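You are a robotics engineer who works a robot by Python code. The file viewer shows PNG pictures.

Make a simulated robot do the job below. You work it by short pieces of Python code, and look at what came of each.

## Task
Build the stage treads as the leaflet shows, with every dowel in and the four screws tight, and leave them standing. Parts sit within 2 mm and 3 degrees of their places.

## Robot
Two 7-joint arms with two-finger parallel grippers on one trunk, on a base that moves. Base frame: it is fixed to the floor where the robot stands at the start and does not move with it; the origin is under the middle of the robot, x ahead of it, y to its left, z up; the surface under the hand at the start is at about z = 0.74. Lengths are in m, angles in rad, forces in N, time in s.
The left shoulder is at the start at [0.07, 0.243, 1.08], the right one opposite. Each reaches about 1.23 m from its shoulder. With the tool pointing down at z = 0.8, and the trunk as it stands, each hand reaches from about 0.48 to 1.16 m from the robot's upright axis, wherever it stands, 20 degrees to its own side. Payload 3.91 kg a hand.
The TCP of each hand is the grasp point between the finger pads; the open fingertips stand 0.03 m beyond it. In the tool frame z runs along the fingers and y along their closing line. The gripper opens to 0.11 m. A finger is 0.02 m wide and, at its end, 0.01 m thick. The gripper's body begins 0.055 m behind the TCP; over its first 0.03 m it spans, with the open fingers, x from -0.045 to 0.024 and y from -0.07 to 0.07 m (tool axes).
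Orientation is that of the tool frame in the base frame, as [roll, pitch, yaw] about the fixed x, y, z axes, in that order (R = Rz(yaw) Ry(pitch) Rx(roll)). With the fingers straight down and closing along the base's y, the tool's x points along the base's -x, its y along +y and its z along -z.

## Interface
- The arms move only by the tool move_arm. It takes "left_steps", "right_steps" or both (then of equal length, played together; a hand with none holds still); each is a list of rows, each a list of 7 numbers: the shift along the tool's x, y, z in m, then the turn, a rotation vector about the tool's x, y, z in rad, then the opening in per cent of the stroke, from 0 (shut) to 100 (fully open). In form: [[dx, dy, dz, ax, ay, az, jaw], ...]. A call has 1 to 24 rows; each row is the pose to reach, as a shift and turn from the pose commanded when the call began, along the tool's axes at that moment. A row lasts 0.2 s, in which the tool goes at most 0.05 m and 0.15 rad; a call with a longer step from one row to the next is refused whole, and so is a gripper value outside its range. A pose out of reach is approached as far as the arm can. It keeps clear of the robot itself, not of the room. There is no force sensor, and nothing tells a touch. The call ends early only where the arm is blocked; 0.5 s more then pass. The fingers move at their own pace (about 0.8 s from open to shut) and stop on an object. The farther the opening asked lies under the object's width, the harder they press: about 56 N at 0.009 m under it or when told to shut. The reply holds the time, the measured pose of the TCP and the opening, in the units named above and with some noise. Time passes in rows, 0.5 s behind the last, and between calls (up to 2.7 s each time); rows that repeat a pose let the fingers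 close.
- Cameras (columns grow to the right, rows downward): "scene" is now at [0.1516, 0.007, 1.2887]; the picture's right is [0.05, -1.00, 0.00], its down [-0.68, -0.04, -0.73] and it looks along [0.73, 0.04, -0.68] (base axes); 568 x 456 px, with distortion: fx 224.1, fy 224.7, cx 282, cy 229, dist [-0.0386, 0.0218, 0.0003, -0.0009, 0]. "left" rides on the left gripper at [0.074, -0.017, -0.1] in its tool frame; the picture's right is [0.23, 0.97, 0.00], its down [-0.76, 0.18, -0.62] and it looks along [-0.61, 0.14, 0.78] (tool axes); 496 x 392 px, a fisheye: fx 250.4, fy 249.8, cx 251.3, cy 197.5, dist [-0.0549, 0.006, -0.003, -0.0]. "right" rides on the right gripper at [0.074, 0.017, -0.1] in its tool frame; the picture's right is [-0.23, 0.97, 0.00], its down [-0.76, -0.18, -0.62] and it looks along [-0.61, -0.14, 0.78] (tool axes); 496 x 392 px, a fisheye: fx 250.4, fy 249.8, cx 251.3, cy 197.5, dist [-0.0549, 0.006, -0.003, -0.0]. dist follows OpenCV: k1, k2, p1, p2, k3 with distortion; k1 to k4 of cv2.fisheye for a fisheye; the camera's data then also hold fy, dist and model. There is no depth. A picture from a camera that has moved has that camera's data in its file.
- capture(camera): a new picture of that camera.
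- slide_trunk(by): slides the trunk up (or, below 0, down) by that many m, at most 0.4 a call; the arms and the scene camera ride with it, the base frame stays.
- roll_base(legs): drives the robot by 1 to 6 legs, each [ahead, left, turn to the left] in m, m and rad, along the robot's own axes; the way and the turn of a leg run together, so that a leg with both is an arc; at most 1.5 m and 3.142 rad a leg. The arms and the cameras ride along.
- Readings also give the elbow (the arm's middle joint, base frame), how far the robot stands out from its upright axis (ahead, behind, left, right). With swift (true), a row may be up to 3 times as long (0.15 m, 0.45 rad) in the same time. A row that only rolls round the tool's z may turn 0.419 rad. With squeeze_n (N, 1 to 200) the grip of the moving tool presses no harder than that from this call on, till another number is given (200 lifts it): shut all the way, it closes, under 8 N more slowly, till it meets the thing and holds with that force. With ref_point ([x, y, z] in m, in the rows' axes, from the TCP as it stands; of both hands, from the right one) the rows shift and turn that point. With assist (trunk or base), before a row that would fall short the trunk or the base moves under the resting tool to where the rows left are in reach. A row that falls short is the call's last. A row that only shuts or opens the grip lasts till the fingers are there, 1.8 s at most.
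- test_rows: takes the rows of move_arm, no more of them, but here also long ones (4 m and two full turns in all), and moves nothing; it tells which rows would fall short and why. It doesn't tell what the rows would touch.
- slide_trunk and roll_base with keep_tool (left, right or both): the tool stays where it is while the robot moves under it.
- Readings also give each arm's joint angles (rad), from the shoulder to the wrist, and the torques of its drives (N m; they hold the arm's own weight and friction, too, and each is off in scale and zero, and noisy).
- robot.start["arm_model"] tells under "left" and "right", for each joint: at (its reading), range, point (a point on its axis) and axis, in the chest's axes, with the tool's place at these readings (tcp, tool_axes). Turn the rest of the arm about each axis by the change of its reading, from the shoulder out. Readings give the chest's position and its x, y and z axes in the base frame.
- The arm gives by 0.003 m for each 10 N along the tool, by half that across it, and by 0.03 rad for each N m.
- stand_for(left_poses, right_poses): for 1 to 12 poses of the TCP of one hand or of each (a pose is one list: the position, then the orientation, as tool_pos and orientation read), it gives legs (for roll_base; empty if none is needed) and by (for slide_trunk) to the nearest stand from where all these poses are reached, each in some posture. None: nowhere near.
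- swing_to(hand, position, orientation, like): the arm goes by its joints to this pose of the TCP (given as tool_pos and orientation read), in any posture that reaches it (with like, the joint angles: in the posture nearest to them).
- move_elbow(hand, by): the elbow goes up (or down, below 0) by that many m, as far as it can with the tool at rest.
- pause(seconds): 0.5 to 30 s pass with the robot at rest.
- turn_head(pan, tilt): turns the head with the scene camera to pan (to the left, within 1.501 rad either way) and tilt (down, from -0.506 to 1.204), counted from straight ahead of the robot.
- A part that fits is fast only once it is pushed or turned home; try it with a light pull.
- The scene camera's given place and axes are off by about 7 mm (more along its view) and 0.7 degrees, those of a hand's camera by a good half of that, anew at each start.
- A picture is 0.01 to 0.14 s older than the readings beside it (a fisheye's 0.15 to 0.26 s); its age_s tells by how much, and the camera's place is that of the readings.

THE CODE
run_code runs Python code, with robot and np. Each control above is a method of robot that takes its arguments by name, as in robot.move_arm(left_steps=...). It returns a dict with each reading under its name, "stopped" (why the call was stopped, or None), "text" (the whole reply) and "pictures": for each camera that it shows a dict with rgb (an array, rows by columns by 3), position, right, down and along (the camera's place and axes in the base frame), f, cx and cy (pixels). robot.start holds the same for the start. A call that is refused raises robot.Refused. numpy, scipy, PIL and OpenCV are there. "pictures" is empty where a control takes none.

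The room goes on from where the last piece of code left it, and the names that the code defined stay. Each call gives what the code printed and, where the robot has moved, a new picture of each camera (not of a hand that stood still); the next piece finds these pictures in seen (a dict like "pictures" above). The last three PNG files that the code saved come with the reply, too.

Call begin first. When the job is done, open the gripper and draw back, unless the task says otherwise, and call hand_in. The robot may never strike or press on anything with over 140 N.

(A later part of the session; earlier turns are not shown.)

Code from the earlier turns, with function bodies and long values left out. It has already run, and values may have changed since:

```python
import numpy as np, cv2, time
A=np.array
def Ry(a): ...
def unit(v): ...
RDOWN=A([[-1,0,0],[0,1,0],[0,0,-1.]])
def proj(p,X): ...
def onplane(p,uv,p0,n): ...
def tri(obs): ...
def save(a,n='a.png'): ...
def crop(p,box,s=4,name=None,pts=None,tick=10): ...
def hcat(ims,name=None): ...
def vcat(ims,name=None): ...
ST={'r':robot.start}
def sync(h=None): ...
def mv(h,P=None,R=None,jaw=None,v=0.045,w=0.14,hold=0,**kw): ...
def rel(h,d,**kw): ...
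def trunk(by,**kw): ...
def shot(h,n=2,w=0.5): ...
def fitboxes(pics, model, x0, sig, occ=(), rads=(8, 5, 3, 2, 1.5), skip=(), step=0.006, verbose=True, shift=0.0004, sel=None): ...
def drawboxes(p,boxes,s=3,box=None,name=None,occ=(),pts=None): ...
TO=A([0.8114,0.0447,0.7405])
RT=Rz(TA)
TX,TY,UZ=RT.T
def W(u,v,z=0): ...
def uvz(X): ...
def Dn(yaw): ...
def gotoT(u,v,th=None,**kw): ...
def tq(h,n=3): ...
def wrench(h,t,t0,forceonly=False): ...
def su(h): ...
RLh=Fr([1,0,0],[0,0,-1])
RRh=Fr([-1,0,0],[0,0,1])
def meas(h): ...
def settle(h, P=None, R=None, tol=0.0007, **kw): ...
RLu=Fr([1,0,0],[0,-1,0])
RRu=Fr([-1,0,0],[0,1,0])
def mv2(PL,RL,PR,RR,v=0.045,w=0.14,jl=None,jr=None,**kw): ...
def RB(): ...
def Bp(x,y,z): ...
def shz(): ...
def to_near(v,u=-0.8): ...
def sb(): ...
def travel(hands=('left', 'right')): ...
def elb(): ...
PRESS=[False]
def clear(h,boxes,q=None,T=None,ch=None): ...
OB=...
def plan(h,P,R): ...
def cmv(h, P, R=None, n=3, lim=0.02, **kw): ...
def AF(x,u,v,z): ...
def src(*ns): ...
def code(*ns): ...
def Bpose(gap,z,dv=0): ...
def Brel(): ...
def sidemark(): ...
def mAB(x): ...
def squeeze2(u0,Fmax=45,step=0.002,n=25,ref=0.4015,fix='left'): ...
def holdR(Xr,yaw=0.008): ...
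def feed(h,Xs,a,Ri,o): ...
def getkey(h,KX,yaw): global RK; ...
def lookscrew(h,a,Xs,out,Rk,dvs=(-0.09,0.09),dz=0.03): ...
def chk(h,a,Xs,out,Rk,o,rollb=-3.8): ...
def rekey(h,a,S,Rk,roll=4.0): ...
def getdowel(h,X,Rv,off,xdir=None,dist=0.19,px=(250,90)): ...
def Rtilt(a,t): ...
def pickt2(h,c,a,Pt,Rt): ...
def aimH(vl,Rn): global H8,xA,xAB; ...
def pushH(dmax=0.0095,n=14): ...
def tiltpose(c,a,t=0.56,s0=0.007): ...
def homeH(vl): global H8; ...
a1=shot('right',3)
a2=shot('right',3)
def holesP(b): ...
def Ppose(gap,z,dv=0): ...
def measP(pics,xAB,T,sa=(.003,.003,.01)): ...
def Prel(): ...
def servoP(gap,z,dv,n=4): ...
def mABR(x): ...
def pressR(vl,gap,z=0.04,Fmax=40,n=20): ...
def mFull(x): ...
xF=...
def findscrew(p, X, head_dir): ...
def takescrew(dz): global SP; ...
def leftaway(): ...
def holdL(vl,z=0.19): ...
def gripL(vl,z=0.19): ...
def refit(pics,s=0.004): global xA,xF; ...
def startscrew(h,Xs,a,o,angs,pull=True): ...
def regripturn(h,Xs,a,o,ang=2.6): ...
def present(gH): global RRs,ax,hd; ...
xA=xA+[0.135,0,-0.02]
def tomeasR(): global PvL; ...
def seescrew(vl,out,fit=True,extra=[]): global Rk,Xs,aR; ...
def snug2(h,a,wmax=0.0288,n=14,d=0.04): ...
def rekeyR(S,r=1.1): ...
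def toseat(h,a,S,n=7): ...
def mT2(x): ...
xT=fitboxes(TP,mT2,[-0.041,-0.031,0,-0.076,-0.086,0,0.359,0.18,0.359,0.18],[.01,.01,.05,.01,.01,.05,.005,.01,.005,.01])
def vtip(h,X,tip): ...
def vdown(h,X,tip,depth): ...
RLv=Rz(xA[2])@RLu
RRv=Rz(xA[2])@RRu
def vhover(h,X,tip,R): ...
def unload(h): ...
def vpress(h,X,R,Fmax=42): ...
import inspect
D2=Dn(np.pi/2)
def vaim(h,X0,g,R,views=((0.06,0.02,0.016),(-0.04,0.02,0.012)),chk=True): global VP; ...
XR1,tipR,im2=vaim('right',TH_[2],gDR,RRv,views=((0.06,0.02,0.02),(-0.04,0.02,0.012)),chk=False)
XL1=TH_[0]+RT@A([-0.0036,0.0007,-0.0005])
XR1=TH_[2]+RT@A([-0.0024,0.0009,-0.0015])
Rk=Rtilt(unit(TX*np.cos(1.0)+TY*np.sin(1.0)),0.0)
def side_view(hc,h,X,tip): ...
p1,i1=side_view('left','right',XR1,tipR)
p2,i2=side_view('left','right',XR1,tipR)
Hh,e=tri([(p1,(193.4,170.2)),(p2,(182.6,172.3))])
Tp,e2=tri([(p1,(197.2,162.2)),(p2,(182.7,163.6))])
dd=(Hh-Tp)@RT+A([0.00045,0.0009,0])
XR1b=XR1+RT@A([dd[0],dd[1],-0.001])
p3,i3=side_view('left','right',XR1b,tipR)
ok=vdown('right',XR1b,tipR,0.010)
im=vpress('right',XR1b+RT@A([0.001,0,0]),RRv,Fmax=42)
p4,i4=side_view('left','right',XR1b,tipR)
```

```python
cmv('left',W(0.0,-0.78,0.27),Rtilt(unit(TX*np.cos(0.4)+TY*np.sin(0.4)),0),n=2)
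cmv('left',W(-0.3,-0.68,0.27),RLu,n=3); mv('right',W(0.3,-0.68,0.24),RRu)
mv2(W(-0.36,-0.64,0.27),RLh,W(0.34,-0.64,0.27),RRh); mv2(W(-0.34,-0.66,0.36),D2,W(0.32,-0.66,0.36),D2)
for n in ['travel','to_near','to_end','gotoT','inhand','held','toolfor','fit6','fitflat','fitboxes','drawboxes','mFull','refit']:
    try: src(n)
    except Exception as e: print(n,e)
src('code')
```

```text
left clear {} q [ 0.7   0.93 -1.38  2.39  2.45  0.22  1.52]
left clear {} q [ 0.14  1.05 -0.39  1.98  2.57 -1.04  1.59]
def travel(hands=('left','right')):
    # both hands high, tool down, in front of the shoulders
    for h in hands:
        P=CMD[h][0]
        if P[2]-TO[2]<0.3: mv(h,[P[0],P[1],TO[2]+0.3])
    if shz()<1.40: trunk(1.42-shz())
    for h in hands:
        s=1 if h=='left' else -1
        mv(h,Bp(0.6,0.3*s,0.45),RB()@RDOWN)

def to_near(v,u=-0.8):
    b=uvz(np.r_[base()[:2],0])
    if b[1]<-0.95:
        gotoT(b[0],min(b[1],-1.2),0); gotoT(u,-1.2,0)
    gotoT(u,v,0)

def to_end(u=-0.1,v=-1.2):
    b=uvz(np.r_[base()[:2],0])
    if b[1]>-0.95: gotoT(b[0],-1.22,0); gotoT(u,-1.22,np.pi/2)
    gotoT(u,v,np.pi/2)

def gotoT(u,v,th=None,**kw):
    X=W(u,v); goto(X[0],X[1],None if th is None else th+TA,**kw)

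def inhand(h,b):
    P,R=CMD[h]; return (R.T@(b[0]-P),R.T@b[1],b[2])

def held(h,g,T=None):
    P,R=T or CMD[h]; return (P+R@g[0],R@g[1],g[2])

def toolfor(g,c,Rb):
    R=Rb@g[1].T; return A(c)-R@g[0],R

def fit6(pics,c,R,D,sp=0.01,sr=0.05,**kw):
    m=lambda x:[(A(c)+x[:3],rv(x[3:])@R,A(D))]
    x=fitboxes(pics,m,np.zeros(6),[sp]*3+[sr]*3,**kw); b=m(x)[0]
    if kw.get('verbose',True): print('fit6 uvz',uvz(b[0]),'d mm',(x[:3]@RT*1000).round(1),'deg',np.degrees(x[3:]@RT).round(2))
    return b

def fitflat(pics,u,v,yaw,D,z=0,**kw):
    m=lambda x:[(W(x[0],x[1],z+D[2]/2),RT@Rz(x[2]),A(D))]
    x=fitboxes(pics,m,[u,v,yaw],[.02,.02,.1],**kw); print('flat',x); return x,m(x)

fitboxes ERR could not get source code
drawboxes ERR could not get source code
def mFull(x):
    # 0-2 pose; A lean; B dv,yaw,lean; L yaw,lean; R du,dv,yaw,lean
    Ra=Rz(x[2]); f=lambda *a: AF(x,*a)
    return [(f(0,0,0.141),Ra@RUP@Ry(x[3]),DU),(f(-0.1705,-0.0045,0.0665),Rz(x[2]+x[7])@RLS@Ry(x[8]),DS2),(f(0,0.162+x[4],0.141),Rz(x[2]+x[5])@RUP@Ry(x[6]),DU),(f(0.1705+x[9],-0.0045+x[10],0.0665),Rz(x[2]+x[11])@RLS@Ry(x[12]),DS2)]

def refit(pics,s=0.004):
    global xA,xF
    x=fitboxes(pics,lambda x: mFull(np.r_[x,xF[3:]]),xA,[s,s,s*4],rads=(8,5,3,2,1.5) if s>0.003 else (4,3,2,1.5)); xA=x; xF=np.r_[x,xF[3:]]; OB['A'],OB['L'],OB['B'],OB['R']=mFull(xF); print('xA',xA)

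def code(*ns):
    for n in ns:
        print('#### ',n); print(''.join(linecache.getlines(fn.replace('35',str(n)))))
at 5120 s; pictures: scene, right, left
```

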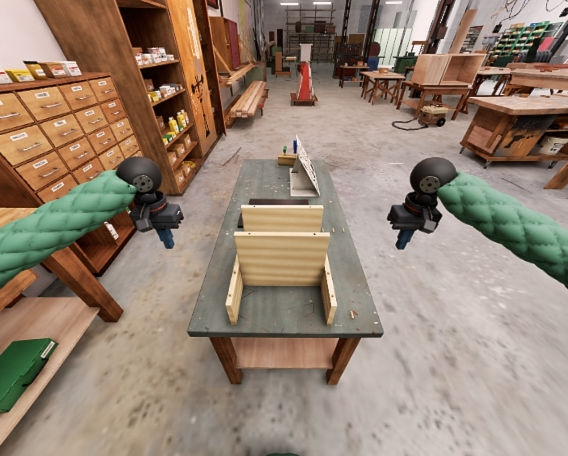

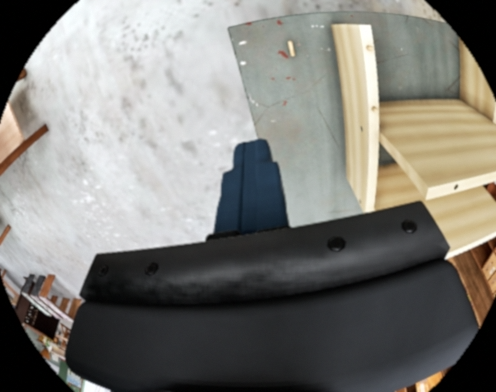

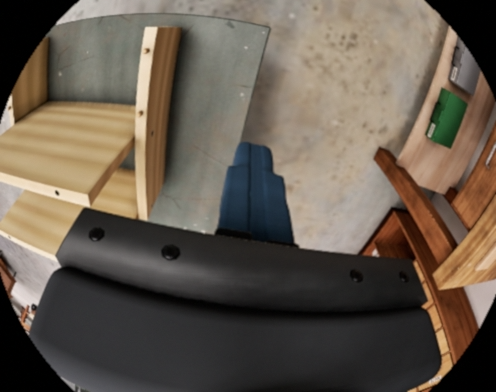

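```python
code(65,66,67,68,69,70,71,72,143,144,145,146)
travel(); to_near(-0.08); sb(); print(shz())
```

```text
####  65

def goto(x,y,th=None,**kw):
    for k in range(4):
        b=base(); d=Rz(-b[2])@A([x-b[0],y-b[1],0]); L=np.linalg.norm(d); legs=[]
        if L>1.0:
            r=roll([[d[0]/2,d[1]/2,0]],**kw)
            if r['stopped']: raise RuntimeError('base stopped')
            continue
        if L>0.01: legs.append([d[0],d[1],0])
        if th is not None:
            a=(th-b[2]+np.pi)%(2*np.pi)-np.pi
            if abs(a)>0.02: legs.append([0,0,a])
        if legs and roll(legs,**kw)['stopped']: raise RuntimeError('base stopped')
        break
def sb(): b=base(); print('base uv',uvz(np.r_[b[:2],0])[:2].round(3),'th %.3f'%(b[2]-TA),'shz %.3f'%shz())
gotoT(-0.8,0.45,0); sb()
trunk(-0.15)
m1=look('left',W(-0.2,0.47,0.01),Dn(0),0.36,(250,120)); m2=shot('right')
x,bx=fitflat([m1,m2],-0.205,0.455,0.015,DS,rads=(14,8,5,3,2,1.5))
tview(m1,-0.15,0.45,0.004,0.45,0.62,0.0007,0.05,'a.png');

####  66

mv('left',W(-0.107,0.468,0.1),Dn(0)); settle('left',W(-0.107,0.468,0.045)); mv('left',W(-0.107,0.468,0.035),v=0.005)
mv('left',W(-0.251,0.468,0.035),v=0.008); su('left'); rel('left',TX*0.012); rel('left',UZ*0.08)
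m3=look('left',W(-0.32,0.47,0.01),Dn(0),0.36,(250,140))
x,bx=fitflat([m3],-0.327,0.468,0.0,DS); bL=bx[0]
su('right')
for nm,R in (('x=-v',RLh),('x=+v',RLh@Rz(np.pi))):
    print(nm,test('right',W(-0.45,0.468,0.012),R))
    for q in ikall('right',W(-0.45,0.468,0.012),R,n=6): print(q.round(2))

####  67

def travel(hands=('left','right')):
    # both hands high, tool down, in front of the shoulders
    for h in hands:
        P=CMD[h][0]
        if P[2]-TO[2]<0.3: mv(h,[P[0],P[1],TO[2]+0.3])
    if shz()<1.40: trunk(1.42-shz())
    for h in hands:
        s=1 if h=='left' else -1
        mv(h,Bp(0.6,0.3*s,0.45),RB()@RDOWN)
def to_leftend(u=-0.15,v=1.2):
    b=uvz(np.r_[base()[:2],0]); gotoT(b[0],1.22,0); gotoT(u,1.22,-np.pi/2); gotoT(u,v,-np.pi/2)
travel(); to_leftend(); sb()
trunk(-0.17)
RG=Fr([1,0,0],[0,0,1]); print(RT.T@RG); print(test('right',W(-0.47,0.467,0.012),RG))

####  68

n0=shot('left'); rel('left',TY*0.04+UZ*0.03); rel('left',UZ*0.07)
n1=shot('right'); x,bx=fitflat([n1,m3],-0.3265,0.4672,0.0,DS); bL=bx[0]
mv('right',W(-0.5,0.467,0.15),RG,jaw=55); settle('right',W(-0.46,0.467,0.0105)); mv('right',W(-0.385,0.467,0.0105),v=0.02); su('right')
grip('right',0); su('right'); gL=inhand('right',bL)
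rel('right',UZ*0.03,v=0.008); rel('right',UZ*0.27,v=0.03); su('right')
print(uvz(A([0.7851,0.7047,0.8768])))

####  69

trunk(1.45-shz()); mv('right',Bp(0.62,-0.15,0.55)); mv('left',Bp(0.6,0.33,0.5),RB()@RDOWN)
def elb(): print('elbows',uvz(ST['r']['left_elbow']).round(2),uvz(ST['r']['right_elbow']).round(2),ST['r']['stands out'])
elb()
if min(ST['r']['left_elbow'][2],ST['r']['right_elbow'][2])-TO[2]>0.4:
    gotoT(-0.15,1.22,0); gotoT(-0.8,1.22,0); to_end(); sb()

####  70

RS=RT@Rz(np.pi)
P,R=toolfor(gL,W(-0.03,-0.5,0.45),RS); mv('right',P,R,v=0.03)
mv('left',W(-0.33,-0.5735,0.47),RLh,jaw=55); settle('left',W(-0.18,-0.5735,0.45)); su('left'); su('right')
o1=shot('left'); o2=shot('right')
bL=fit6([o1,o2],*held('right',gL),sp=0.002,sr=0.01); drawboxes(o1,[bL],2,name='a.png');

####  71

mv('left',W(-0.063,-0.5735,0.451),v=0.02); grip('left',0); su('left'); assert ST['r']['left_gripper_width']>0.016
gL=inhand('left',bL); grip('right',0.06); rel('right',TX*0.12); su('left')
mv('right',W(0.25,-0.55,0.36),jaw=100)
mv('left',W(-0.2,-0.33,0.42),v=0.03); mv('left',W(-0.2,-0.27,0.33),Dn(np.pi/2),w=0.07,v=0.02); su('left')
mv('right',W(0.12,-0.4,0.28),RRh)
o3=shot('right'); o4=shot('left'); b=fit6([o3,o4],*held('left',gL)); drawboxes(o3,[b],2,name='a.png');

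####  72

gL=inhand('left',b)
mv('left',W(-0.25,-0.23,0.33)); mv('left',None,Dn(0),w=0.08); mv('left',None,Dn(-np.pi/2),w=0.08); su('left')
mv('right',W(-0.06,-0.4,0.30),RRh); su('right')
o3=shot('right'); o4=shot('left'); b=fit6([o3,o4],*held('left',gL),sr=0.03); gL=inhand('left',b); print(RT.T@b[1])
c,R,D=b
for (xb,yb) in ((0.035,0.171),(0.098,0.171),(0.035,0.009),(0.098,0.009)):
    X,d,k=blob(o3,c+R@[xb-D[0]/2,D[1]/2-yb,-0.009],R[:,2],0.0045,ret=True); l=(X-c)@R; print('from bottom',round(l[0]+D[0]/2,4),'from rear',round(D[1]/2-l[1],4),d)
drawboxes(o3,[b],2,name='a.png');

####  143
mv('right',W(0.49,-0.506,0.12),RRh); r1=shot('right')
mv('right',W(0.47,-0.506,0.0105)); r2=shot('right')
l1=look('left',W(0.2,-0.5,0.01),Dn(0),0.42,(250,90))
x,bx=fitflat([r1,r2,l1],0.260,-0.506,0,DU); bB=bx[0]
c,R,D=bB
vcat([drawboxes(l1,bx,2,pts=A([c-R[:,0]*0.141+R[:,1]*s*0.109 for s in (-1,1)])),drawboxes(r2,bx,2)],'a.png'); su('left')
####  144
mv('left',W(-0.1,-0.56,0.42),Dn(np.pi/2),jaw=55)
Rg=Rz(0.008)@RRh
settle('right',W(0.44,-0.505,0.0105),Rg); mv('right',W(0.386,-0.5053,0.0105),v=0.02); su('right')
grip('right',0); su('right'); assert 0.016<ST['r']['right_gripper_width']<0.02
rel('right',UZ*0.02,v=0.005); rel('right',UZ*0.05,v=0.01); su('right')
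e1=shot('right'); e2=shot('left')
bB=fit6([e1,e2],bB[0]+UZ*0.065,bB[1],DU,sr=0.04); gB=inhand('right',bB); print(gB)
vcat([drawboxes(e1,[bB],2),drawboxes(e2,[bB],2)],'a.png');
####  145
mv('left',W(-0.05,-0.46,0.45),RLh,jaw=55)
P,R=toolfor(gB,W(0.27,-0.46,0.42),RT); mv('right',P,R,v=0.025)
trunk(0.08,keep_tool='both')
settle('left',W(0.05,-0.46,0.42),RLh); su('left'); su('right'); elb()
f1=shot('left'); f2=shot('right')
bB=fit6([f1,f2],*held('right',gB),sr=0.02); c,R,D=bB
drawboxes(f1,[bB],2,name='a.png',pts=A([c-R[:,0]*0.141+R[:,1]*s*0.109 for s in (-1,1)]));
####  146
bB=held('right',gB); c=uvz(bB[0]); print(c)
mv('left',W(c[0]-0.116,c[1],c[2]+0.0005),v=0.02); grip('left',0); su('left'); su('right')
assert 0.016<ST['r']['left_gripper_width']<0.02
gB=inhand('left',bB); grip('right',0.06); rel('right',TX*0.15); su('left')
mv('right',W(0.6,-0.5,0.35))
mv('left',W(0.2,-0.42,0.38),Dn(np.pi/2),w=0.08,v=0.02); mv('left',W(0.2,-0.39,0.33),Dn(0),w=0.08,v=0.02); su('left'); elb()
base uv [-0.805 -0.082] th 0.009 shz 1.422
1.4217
at 5141 s; pictures: scene, right, left
```

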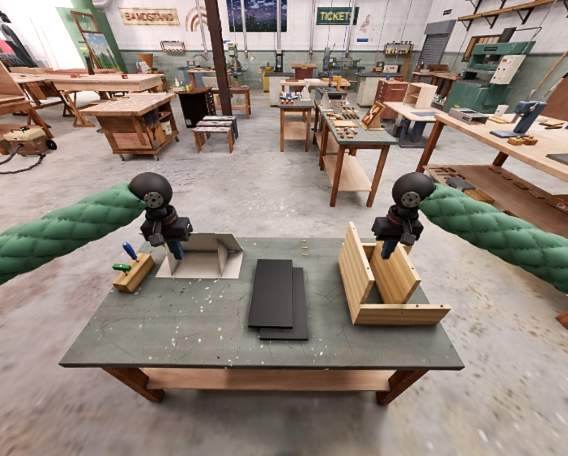

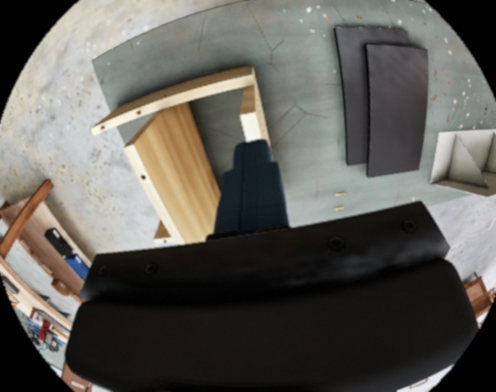

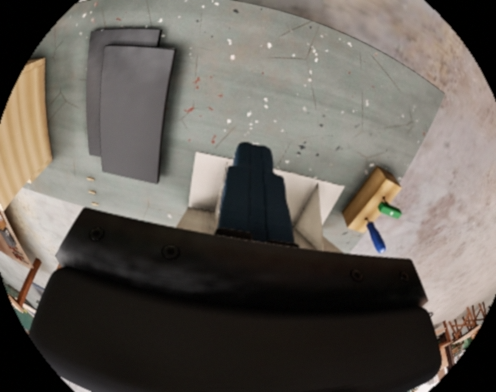

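```python
trunk(-0.1)
mv('left',W(-0.3,0.22,0.35),Dn(0))
TP=[]
for P,R in ((W(-0.16,-0.06,0.2),Dn(0)),(W(-0.1,-0.07,0.22),Dn(0.0)@Ry(0.45)),(W(0.08,-0.06,0.2),Dn(0.0))):
    mv('right',P,R); TP.append(shot('right',3))
xT2=fitboxes(TP,mT2,xT,[.005,.005,.03,.005,.005,.03,.005,.01,.005,.01]); print(xT,xT2)
vcat([drawboxes(p,mT2(xT2),2) for p in TP],'a.png')
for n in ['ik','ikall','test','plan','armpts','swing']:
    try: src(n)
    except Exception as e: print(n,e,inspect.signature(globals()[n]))
```

```text
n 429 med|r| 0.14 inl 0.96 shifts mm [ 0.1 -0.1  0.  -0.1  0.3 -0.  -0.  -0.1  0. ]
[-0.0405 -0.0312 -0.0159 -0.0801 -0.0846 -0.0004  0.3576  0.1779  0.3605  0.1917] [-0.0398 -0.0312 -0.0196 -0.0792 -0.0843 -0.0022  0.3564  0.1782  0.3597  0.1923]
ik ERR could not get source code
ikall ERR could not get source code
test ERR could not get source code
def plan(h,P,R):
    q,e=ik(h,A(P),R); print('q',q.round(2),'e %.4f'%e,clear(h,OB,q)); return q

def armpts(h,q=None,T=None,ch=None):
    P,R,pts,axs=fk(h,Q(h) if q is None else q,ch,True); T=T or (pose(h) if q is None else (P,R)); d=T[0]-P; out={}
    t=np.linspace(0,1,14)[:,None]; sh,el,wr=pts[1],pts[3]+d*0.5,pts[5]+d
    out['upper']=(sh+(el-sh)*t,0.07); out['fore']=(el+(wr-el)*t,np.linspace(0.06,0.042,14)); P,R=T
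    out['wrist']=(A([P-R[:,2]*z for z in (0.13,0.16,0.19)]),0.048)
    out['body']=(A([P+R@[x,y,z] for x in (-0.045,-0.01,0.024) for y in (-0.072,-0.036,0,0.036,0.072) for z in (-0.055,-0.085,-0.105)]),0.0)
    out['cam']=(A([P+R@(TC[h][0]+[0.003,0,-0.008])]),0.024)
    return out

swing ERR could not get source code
at 5151 s; pictures: scene, right, left, a.png
```

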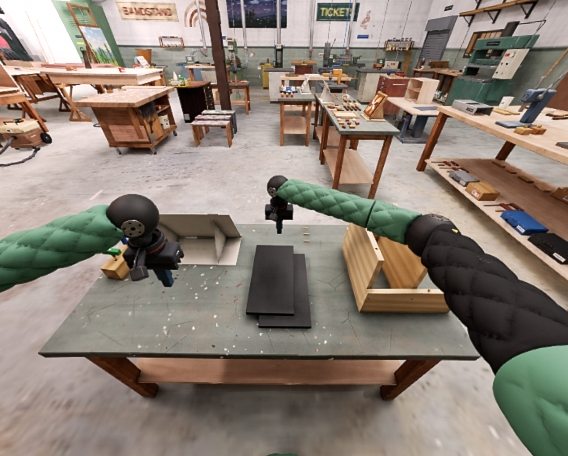

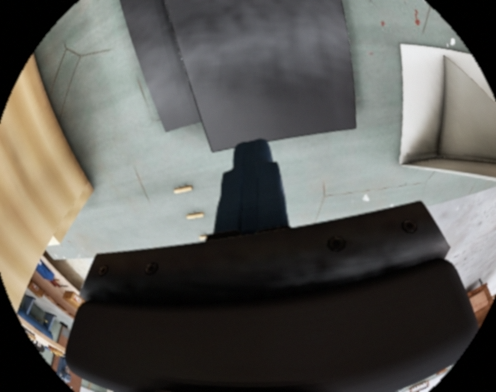

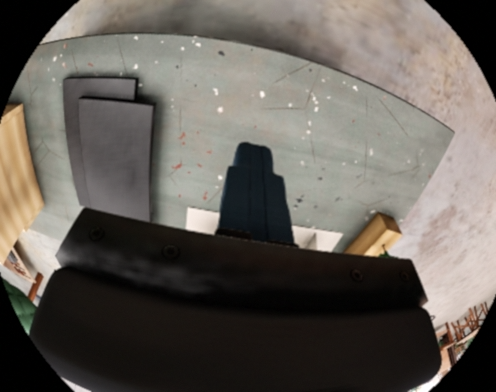

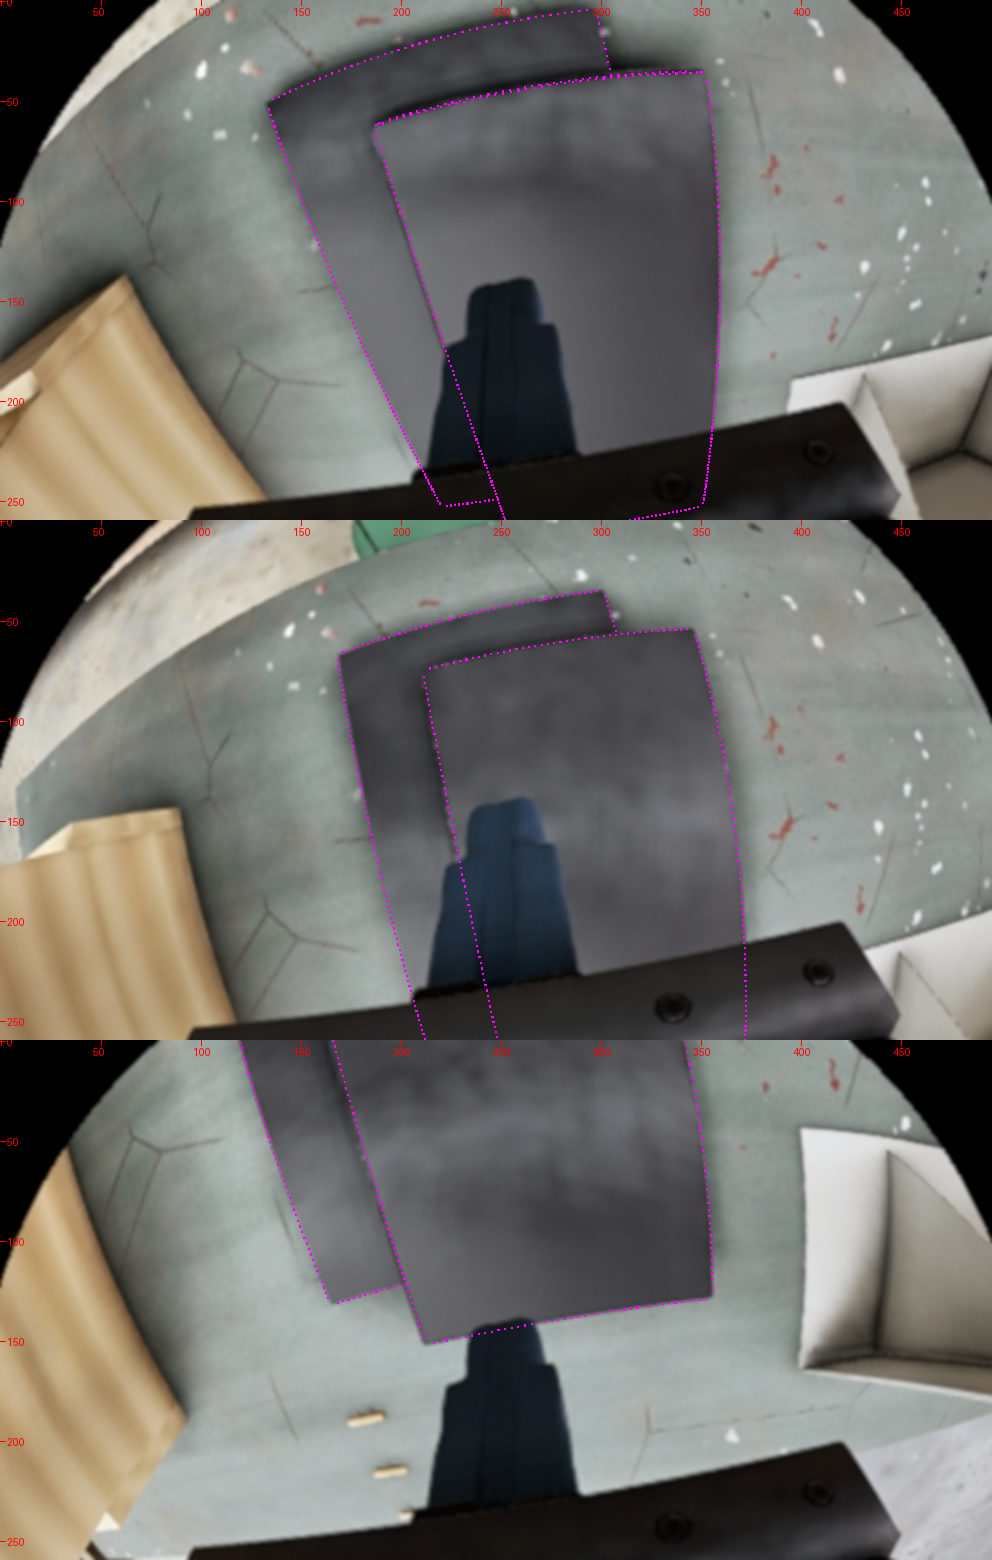

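```python
xT=xT2.copy(); OB['T']=mT2(xT)[0]; OB['T2']=mT2(xT)[1]
mv('right',W(0.168,-0.035,0.12),Dn(0),jaw=90); settle('right',W(0.168,-0.035,0.065)); mv('right',W(0.168,-0.035,0.0545),v=0.005); t0=tq('right',2); su('right')
mv('right',W(0.12,-0.035,0.0545),v=0.006); print(wrench('right',tq('right',1),t0,True)[:3].round(1)); su('right')
mv('right',W(0.05,-0.033,0.0545),v=0.008); su('right')
```

```text
right uvz [ 0.1671 -0.0355  0.0533] err mm [-0.9 -0.5 -1.2] deg [-0.09  0.   -0.17] w 0.0990 q [ 1.18  0.08 -1.46  0.76  1.23 -1.34  0.71]
[2.4 1.  0.9]
right uvz [ 0.12   -0.0376  0.0529] err mm [ 0.  -2.6 -1.6] deg [-0.09 -0.23  0.23] w 0.0990 q [ 1.16  0.18 -1.49  1.    1.22 -1.35  0.85]
right uvz [ 0.0516 -0.031   0.0537] err mm [ 1.6  2.  -0.8] deg [-0.15 -0.52  0.63] w 0.0990 q [ 1.13  0.27 -1.5   1.25  1.17 -1.38  1.  ]
at 5163 s; pictures: scene, right
```

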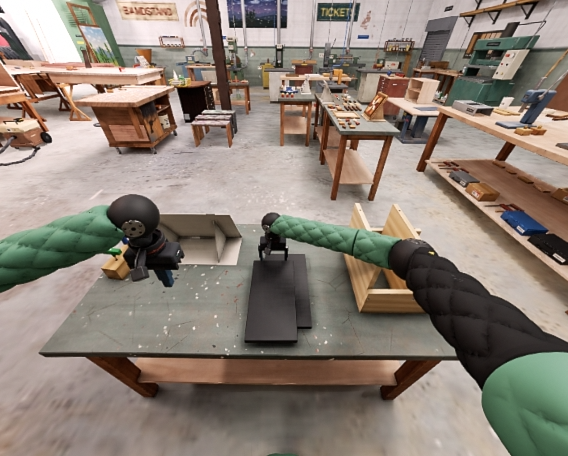

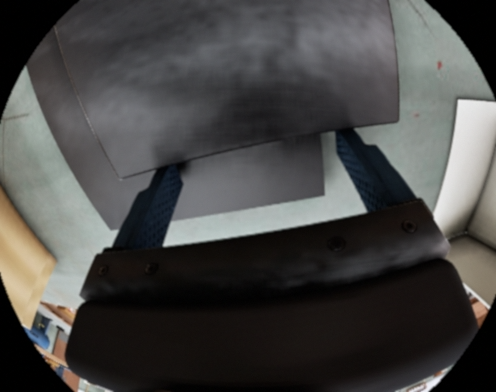

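```python
mv('right',W(-0.039,-0.033,0.0545),v=0.008); su('right'); rel('right',TX*0.012,v=0.008); rel('right',UZ*0.12)
mv('right',W(-0.27,-0.05,0.22),Dn(0),jaw=0); a1=shot('right',3); a2=shot('left',3)
x0=xT.copy(); x0[0]=-0.228; x0[2]=0; x0[6]=0.359; x0[8]=0.359
xT=fitboxes([a1,a2],mT2,x0,[.01,.01,.05,.005,.005,.03,.002,.003,.002,.003]); print(xT)
OB['T']=mT2(xT)[0]; OB['T2']=mT2(xT)[1]; drawboxes(a1,mT2(xT),2,name='a.png')
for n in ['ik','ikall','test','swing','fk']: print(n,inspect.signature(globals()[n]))
print(RT.T@RLh,RT.T@RRh)
```

```text
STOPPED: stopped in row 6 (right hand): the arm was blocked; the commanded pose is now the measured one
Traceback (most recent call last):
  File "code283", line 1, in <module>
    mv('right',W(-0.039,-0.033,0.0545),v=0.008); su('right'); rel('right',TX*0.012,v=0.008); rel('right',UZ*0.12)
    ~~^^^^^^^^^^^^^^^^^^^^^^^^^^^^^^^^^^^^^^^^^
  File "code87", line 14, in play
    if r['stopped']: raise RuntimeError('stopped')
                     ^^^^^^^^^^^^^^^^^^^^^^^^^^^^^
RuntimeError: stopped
at 5165 s; pictures: scene, right
```

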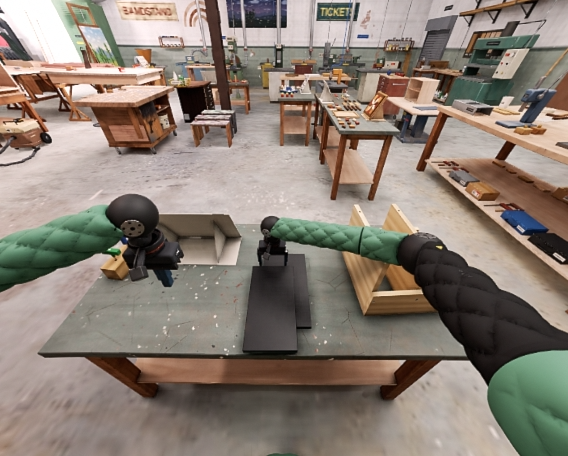

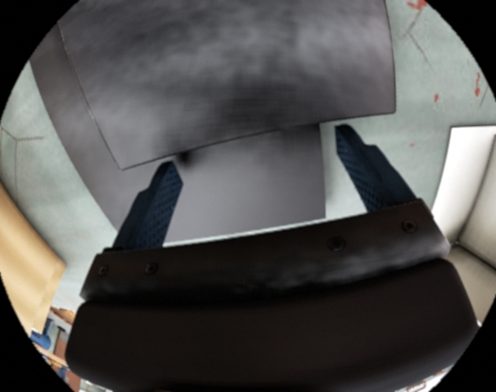

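```python
sync() if 'h' not in inspect.signature(sync).parameters else sync('right')
su('right'); elb(); print(clear('right',OB)); print(tq('right',1).round(1))
p=shot('scene'); save(drawboxes(p,mFull(xF),4,box=(320,180,480,340)))
```

```text
right uvz [ 0.0177 -0.0294  0.0608] err mm [0. 0. 0.] deg [0. 0. 0.] w 0.0990 q [ 1.17  0.3  -1.58  1.35  1.2  -1.35  1.09]
elbows [-0.54  0.65  0.46] [-0.25 -0.45  0.37] [0.881, 0.27, 0.825, 0.448]
{'upper': ('B', 0.055), 'fore': ('B', 0.01), 'wrist': ('T', 0.107), 'body': ('T', 0.079), 'cam': ('T', 0.108)}
[46.3  0.4 17.9 10.5  0.3  0.4  0.4]
at 5166 s; pictures: scene, a.png
```

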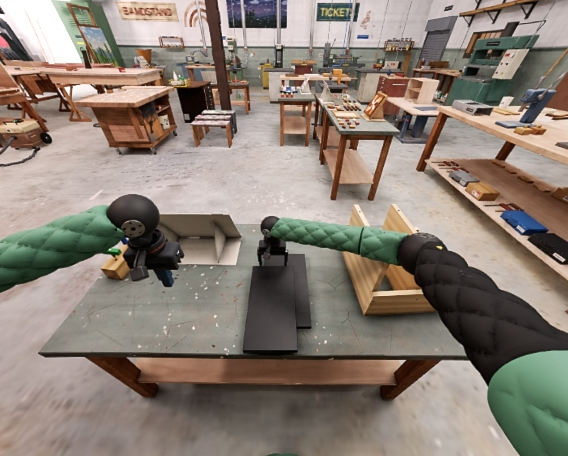

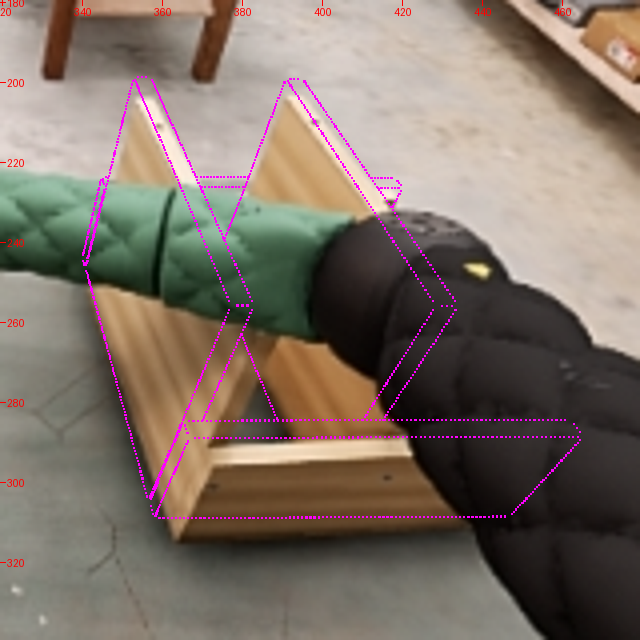

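```python
trunk(0.15); su('right'); print(clear('right',OB)); elb()
cmv('right',W(-0.2,-0.2,0.4),Dn(0),jaw=0)
cmv('right',W(-0.3,-0.47,0.38),Dn(0)); b1=shot('right',3)
cmv('right',W(-0.3,-0.25,0.3),Dn(-0.5)@Ry(-0.5)); b2=shot('right',3); b3=shot('scene',3)
xA0=xA.copy(); xF0=xF.copy()
x=fitboxes([b1,b2],lambda x: mFull(np.r_[x,xF[3:]]),xA,[.02,.02,.08],rads=(20,14,8,5,3,2,1.5)); print(x,xA)
vcat([drawboxes(p,mFull(np.r_[x,xF[3:]]),2) for p in (b1,b2)],'a.png');
```

```text
right uvz [ 0.0181 -0.032   0.209 ] err mm [0. 0. 0.] deg [0. 0. 0.] w 0.0990 q [ 1.17  0.3  -1.58  1.35  1.2  -1.35  1.09]
{'upper': ('B', 0.183), 'fore': ('B', 0.153), 'wrist': ('leaf', 0.144), 'body': ('leaf', 0.102), 'cam': ('leaf', 0.17)}
elbows [-0.54  0.65  0.61] [-0.25 -0.45  0.52] [0.882, 0.27, 0.824, 0.448]
right clear {} q [ 1.26  0.8  -1.51  2.17  1.29 -1.56  1.37]
right clear {} q [ 1.18  1.4  -1.54  2.34  1.27 -1.36  0.97]
right clear {} q [ 0.97  0.86 -1.63  2.39  0.48 -1.76  2.05]
n 658 med|r| 0.22 inl 0.91 shifts mm [ 0.1 -0.2 -0.  -0.1  0.2 -0.2]
[-0.0208 -0.5489  0.059 ] [-0.0145 -0.5426  0.0016]
at 5183 s; pictures: scene, right, left, a.png
```

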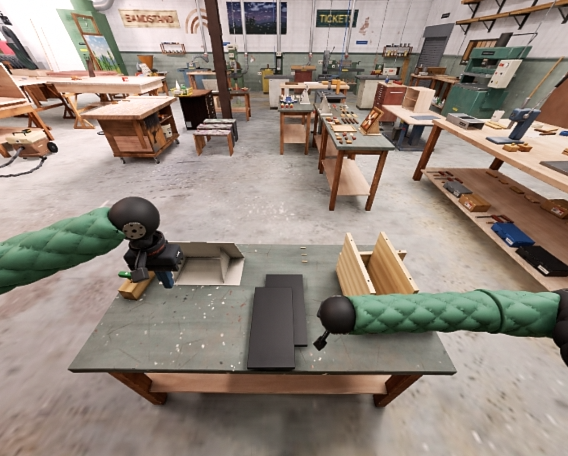

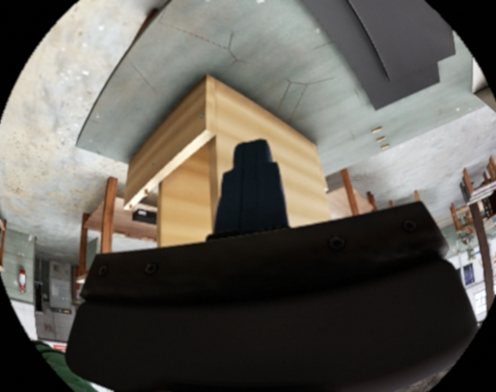

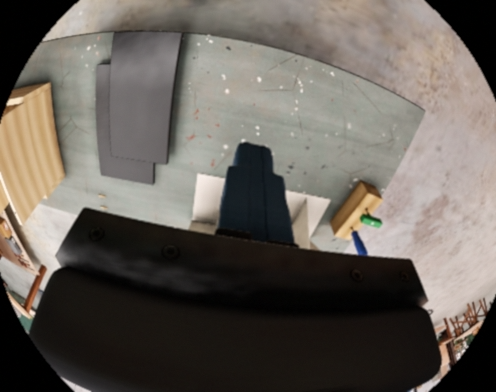

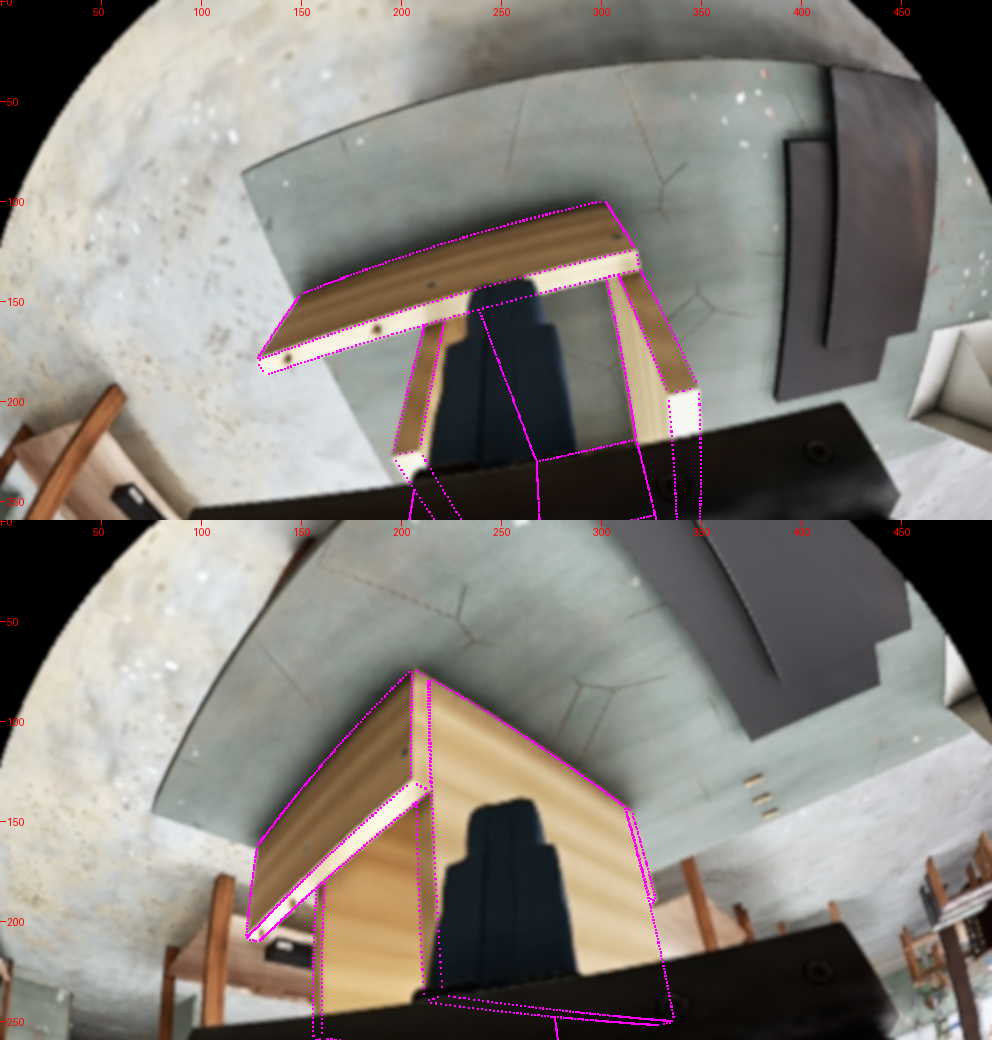

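```python
xA=x.copy(); xF=np.r_[x,xF[3:]]; OB['A'],OB['L'],OB['B'],OB['R']=mFull(xF)
print([uvz(AF(xA,s*0.18,-0.18,0)) for s in (-1,1)])
cmv('right',W(-0.2,-0.1,0.25),Dn(0)); a1=shot('right',3); a2=shot('left',3)
x0=xT.copy(); x0[0]=-0.18; x0[2]=0; x0[6]=0.359; x0[8]=0.359
xT=fitboxes([a1,a2],mT2,x0,[.02,.01,.05,.005,.005,.03,.002,.003,.002,.003]); print(xT)
OB['T']=mT2(xT)[0]; OB['T2']=mT2(xT)[1]; drawboxes(a1,mT2(xT),2,name='a.png')
for u in (0.03,-0.04): plan('right',W(u,-0.033,0.0545),Dn(0))
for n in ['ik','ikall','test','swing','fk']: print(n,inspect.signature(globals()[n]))
print(RT.T@RLh,RT.T@RRh)
```

```text
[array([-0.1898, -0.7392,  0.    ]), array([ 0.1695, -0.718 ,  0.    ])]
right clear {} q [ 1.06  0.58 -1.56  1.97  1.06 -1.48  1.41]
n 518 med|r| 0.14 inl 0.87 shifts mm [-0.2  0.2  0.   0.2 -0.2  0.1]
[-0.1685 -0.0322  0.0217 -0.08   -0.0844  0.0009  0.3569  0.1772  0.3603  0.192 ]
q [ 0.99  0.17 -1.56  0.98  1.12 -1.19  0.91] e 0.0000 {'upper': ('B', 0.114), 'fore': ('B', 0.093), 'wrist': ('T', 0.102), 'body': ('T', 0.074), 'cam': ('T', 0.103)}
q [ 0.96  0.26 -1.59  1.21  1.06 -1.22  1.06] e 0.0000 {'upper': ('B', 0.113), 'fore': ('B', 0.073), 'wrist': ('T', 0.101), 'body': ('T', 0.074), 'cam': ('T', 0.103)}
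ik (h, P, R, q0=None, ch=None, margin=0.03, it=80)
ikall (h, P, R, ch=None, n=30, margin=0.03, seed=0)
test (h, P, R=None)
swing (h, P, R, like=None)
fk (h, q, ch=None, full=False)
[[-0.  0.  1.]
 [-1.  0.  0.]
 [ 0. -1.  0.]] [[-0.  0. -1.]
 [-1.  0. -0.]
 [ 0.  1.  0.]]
at 5188 s; pictures: scene, right, a.png
```

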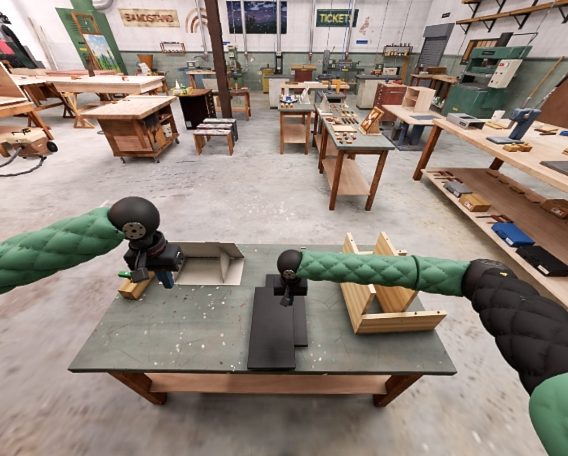

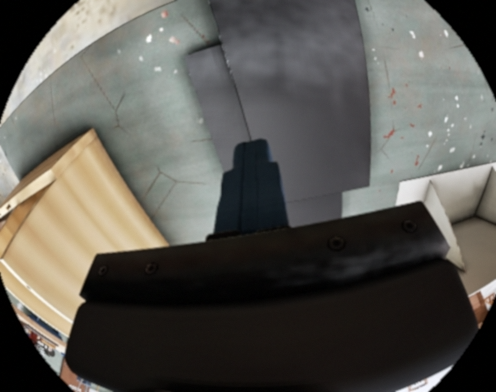

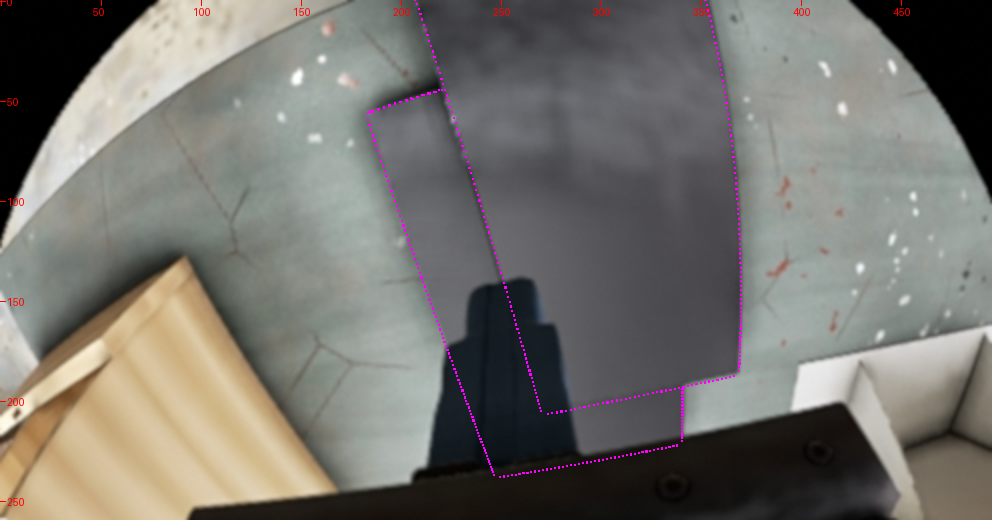

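```python
gotoT(-0.8,0.08,0); sb()
cmv('right',W(0.04,-0.033,0.14),Dn(0),jaw=90); settle('right',W(0.035,-0.033,0.065)); mv('right',W(0.035,-0.033,0.0545),v=0.005); print(clear('right',OB))
cmv('right',W(-0.039,-0.033,0.0545),n=2,v=0.008); su('right'); rel('right',TX*0.012,v=0.008); rel('right',UZ*0.12)
cmv('right',W(-0.27,-0.05,0.22),Dn(0),jaw=0); a1=shot('right',3); a2=shot('left',3)
x0=xT.copy(); x0[0]=-0.228; x0[2]=0
xT=fitboxes([a1,a2],mT2,x0,[.01,.01,.05,.005,.005,.03,.002,.003,.002,.003]); print(xT)
OB['T']=mT2(xT)[0]; OB['T2']=mT2(xT)[1]; drawboxes(a1,mT2(xT),2,name='a.png')
print(robot.start['arm_model']['left'].keys() if isinstance(robot.start['arm_model']['left'],dict) else '')
print([j['range'] for j in robot.start['arm_model']['left']['joints']] if 'joints' in robot.start['arm_model']['left'] else robot.start['arm_model']['left'])
```

```text
base uv [-0.799  0.083] th 0.009 shz 1.476
right clear {} q [ 1.05  0.5  -1.52  1.33  1.17 -1.27  0.89]
{'upper': ('B', 0.138), 'fore': ('B', 0.114), 'wrist': ('T', 0.105), 'body': ('T', 0.075), 'cam': ('T', 0.105)}
right clear {'body': ('T', 0.073)} q [ 0.96  0.53 -1.57  1.4   1.07 -1.18  0.99]
right uvz [-0.0383 -0.0322  0.0547] err mm [0.7 0.8 0.2] deg [ 0.15 -0.11 -0.28] w 0.0993 q [ 0.96  0.53 -1.57  1.4   1.07 -1.18  0.99]
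right clear {} q [ 0.97  0.83 -1.59  2.15  0.96 -1.42  1.39]
n 480 med|r| 0.10 inl 0.96 shifts mm [-0.   0.1  0.1  0.  -0.1  0. ]
[-0.2294 -0.0302 -0.0008 -0.0807 -0.0844  0.0006  0.3564  0.1778  0.3606  0.1921]
dict_keys(['at', 'range', 'point', 'axis', 'slides', 'tcp', 'tool_axes'])
{'at': [1.46538, 1.02468, -1.02835, 1.886, 1.65544, -2.01271, 0.86411], 'range': [[-1.15192, 2.96706], [-0.40143, 2.56563], [-2.56563, 2.56563], [0.03491, 2.51327], [-2.86234, 2.86234], [-2.00713, 2.00713], [-3.00197, 3.00197]], 'point': [[0.0595, 0.1541, 0.0016], [0.0595, 0.2407, 0.0017], [0.1434, 0.3794, -0.0061], [0.368, 0.6864, -0.0079], [0.4877, 0.6014, 0.0652], [0.6843, 0.3677, 0.2133], [0.6853, 0.3679, 0.1583]], 'axis': [[0.0, -1.0, -0.0016], [0.0956, -0.0016, 0.9954], [-0.517, -0.8546, 0.0482], [0.3573, -0.2667, -0.8951], [-0.5792, 0.6885, -0.4364], [-0.7602, -0.6495, -0.0156], [-0.0182, -0.0027, 0.9998]], 'slides': [False, False, False, False, False, False, False], 'tcp': [0.6878, 0.3682, 0.0234], 'tool_axes': [[-0.9998, -0.0002, -0.0182], [-0.0003, 1.0, 0.0027], [0.0182, 0.0027, -0.9998]]}
at 5206 s; pictures: scene, right, left, a.png
```

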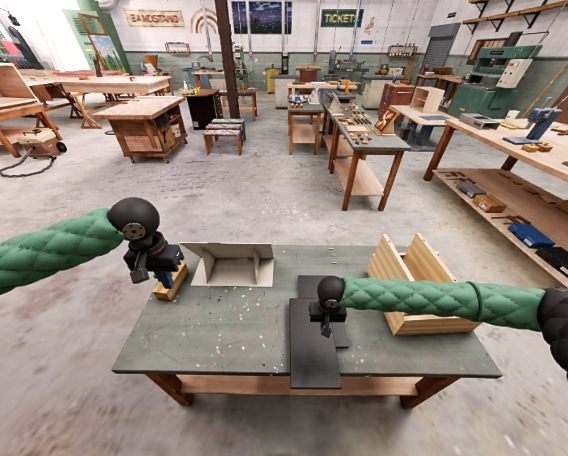

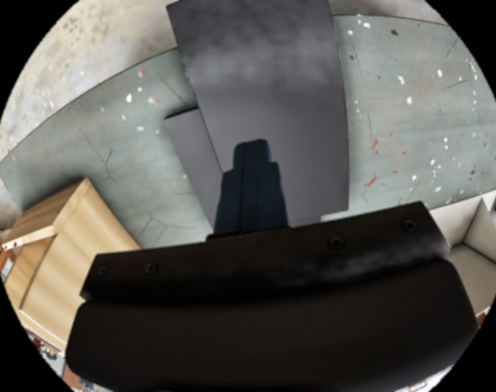

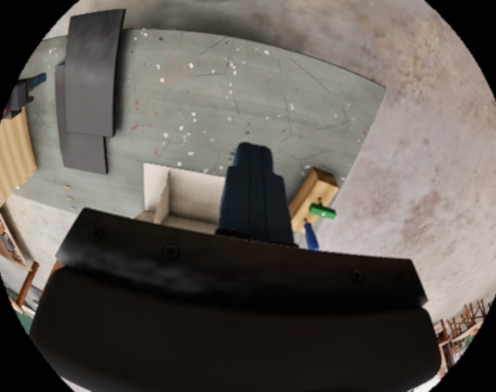

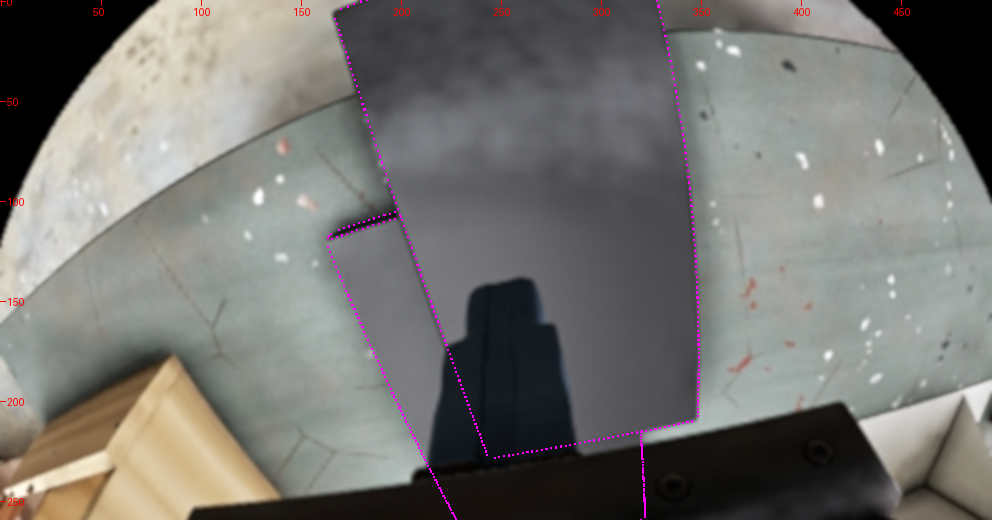

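```python
mv('right',Bp(0.6,-0.3,0.45),RB()@RDOWN); mv('left',Bp(0.6,0.3,0.45),RB()@RDOWN)
print({k:v for k,v in ST['r'].items() if 'head' in k})
ims=[]
from PIL import Image, ImageDraw
for pan in (-1.5,1.5):
    robot.turn_head(pan=pan,tilt=0.75); p=robot.capture(camera='scene')['pictures']['scene'] if False else shot('scene')
    pts=A([W(u,v,-TO[2]) for u in (-1.2,-1.4,-1.6,-1.8) for v in np.arange(0.3,1.6,0.1)*np.sign(pan)])
    ims.append(crop(p,(0,0,568,456),1.5,pts=proj(p,pts)))
hcat(ims,'a.png'); robot.turn_head(pan=0,tilt=0.75);
```

```text
{'robot x, y, heading': [0.0098, 0.092, 0.053], 'head pan, tilt': [0.0, 0.698]}
Traceback (most recent call last):
  File "code288", line 8, in <module>
    ims.append(crop(p,(0,0,568,456),1.5,pts=proj(p,pts)))
               ~~~~^^^^^^^^^^^^^^^^^^^^^^^^^^^^^^^^^^^^^
TypeError: 'float' object cannot be interpreted as an integer
at 5211 s; pictures: scene, right, left
```

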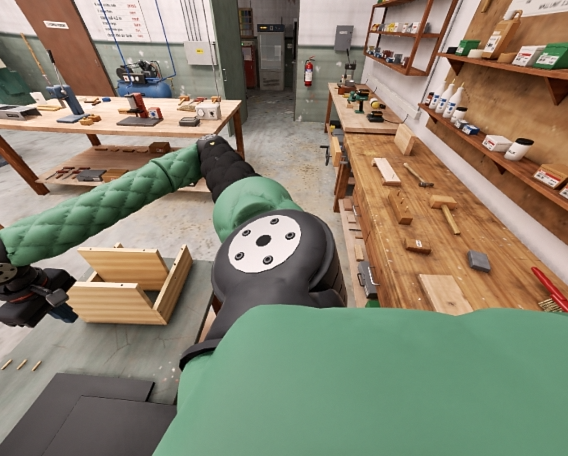

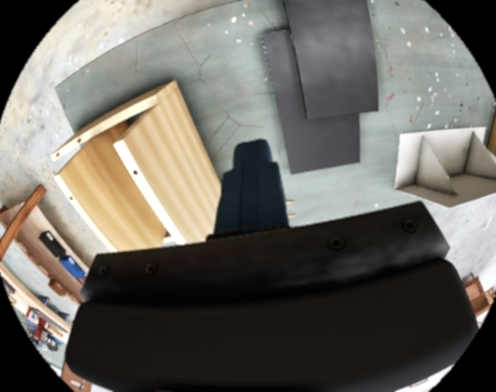

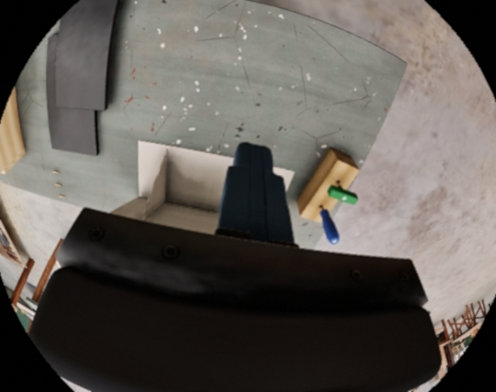

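```python
p=shot('scene'); print(uvz(p['position']))
for z in (0.0,0.15):
    print(z,[uvz(onplane(p,uv,W(0,0,z),UZ)).round(2) for uv in ((380,305),(345,135),(365,255),(335,160))])
robot.turn_head(pan=1.5,tilt=0.75); p2=shot('scene'); save(p2['rgb']); robot.turn_head(pan=0,tilt=0.698); elb()
```

```text
[-0.73   -0.0051  0.9441]
0.0 [array([[-1.14, -0.55,  0.  ]]), array([[-1.24, -2.64,  0.  ]]), array([[-1.13, -0.84,  0.  ]]), array([[-1.07, -1.99,  0.  ]])]
0.15 [array([[-1.08, -0.46,  0.15]]), array([[-1.16, -2.22,  0.15]]), array([[-1.07, -0.71,  0.15]]), array([[-1.02, -1.68,  0.15]])]
elbows [-0.5   0.79  0.57] [-0.48 -0.64  0.66] [0.661, 0.27, 0.794, 0.805]
at 5217 s; pictures: scene, a.png
```

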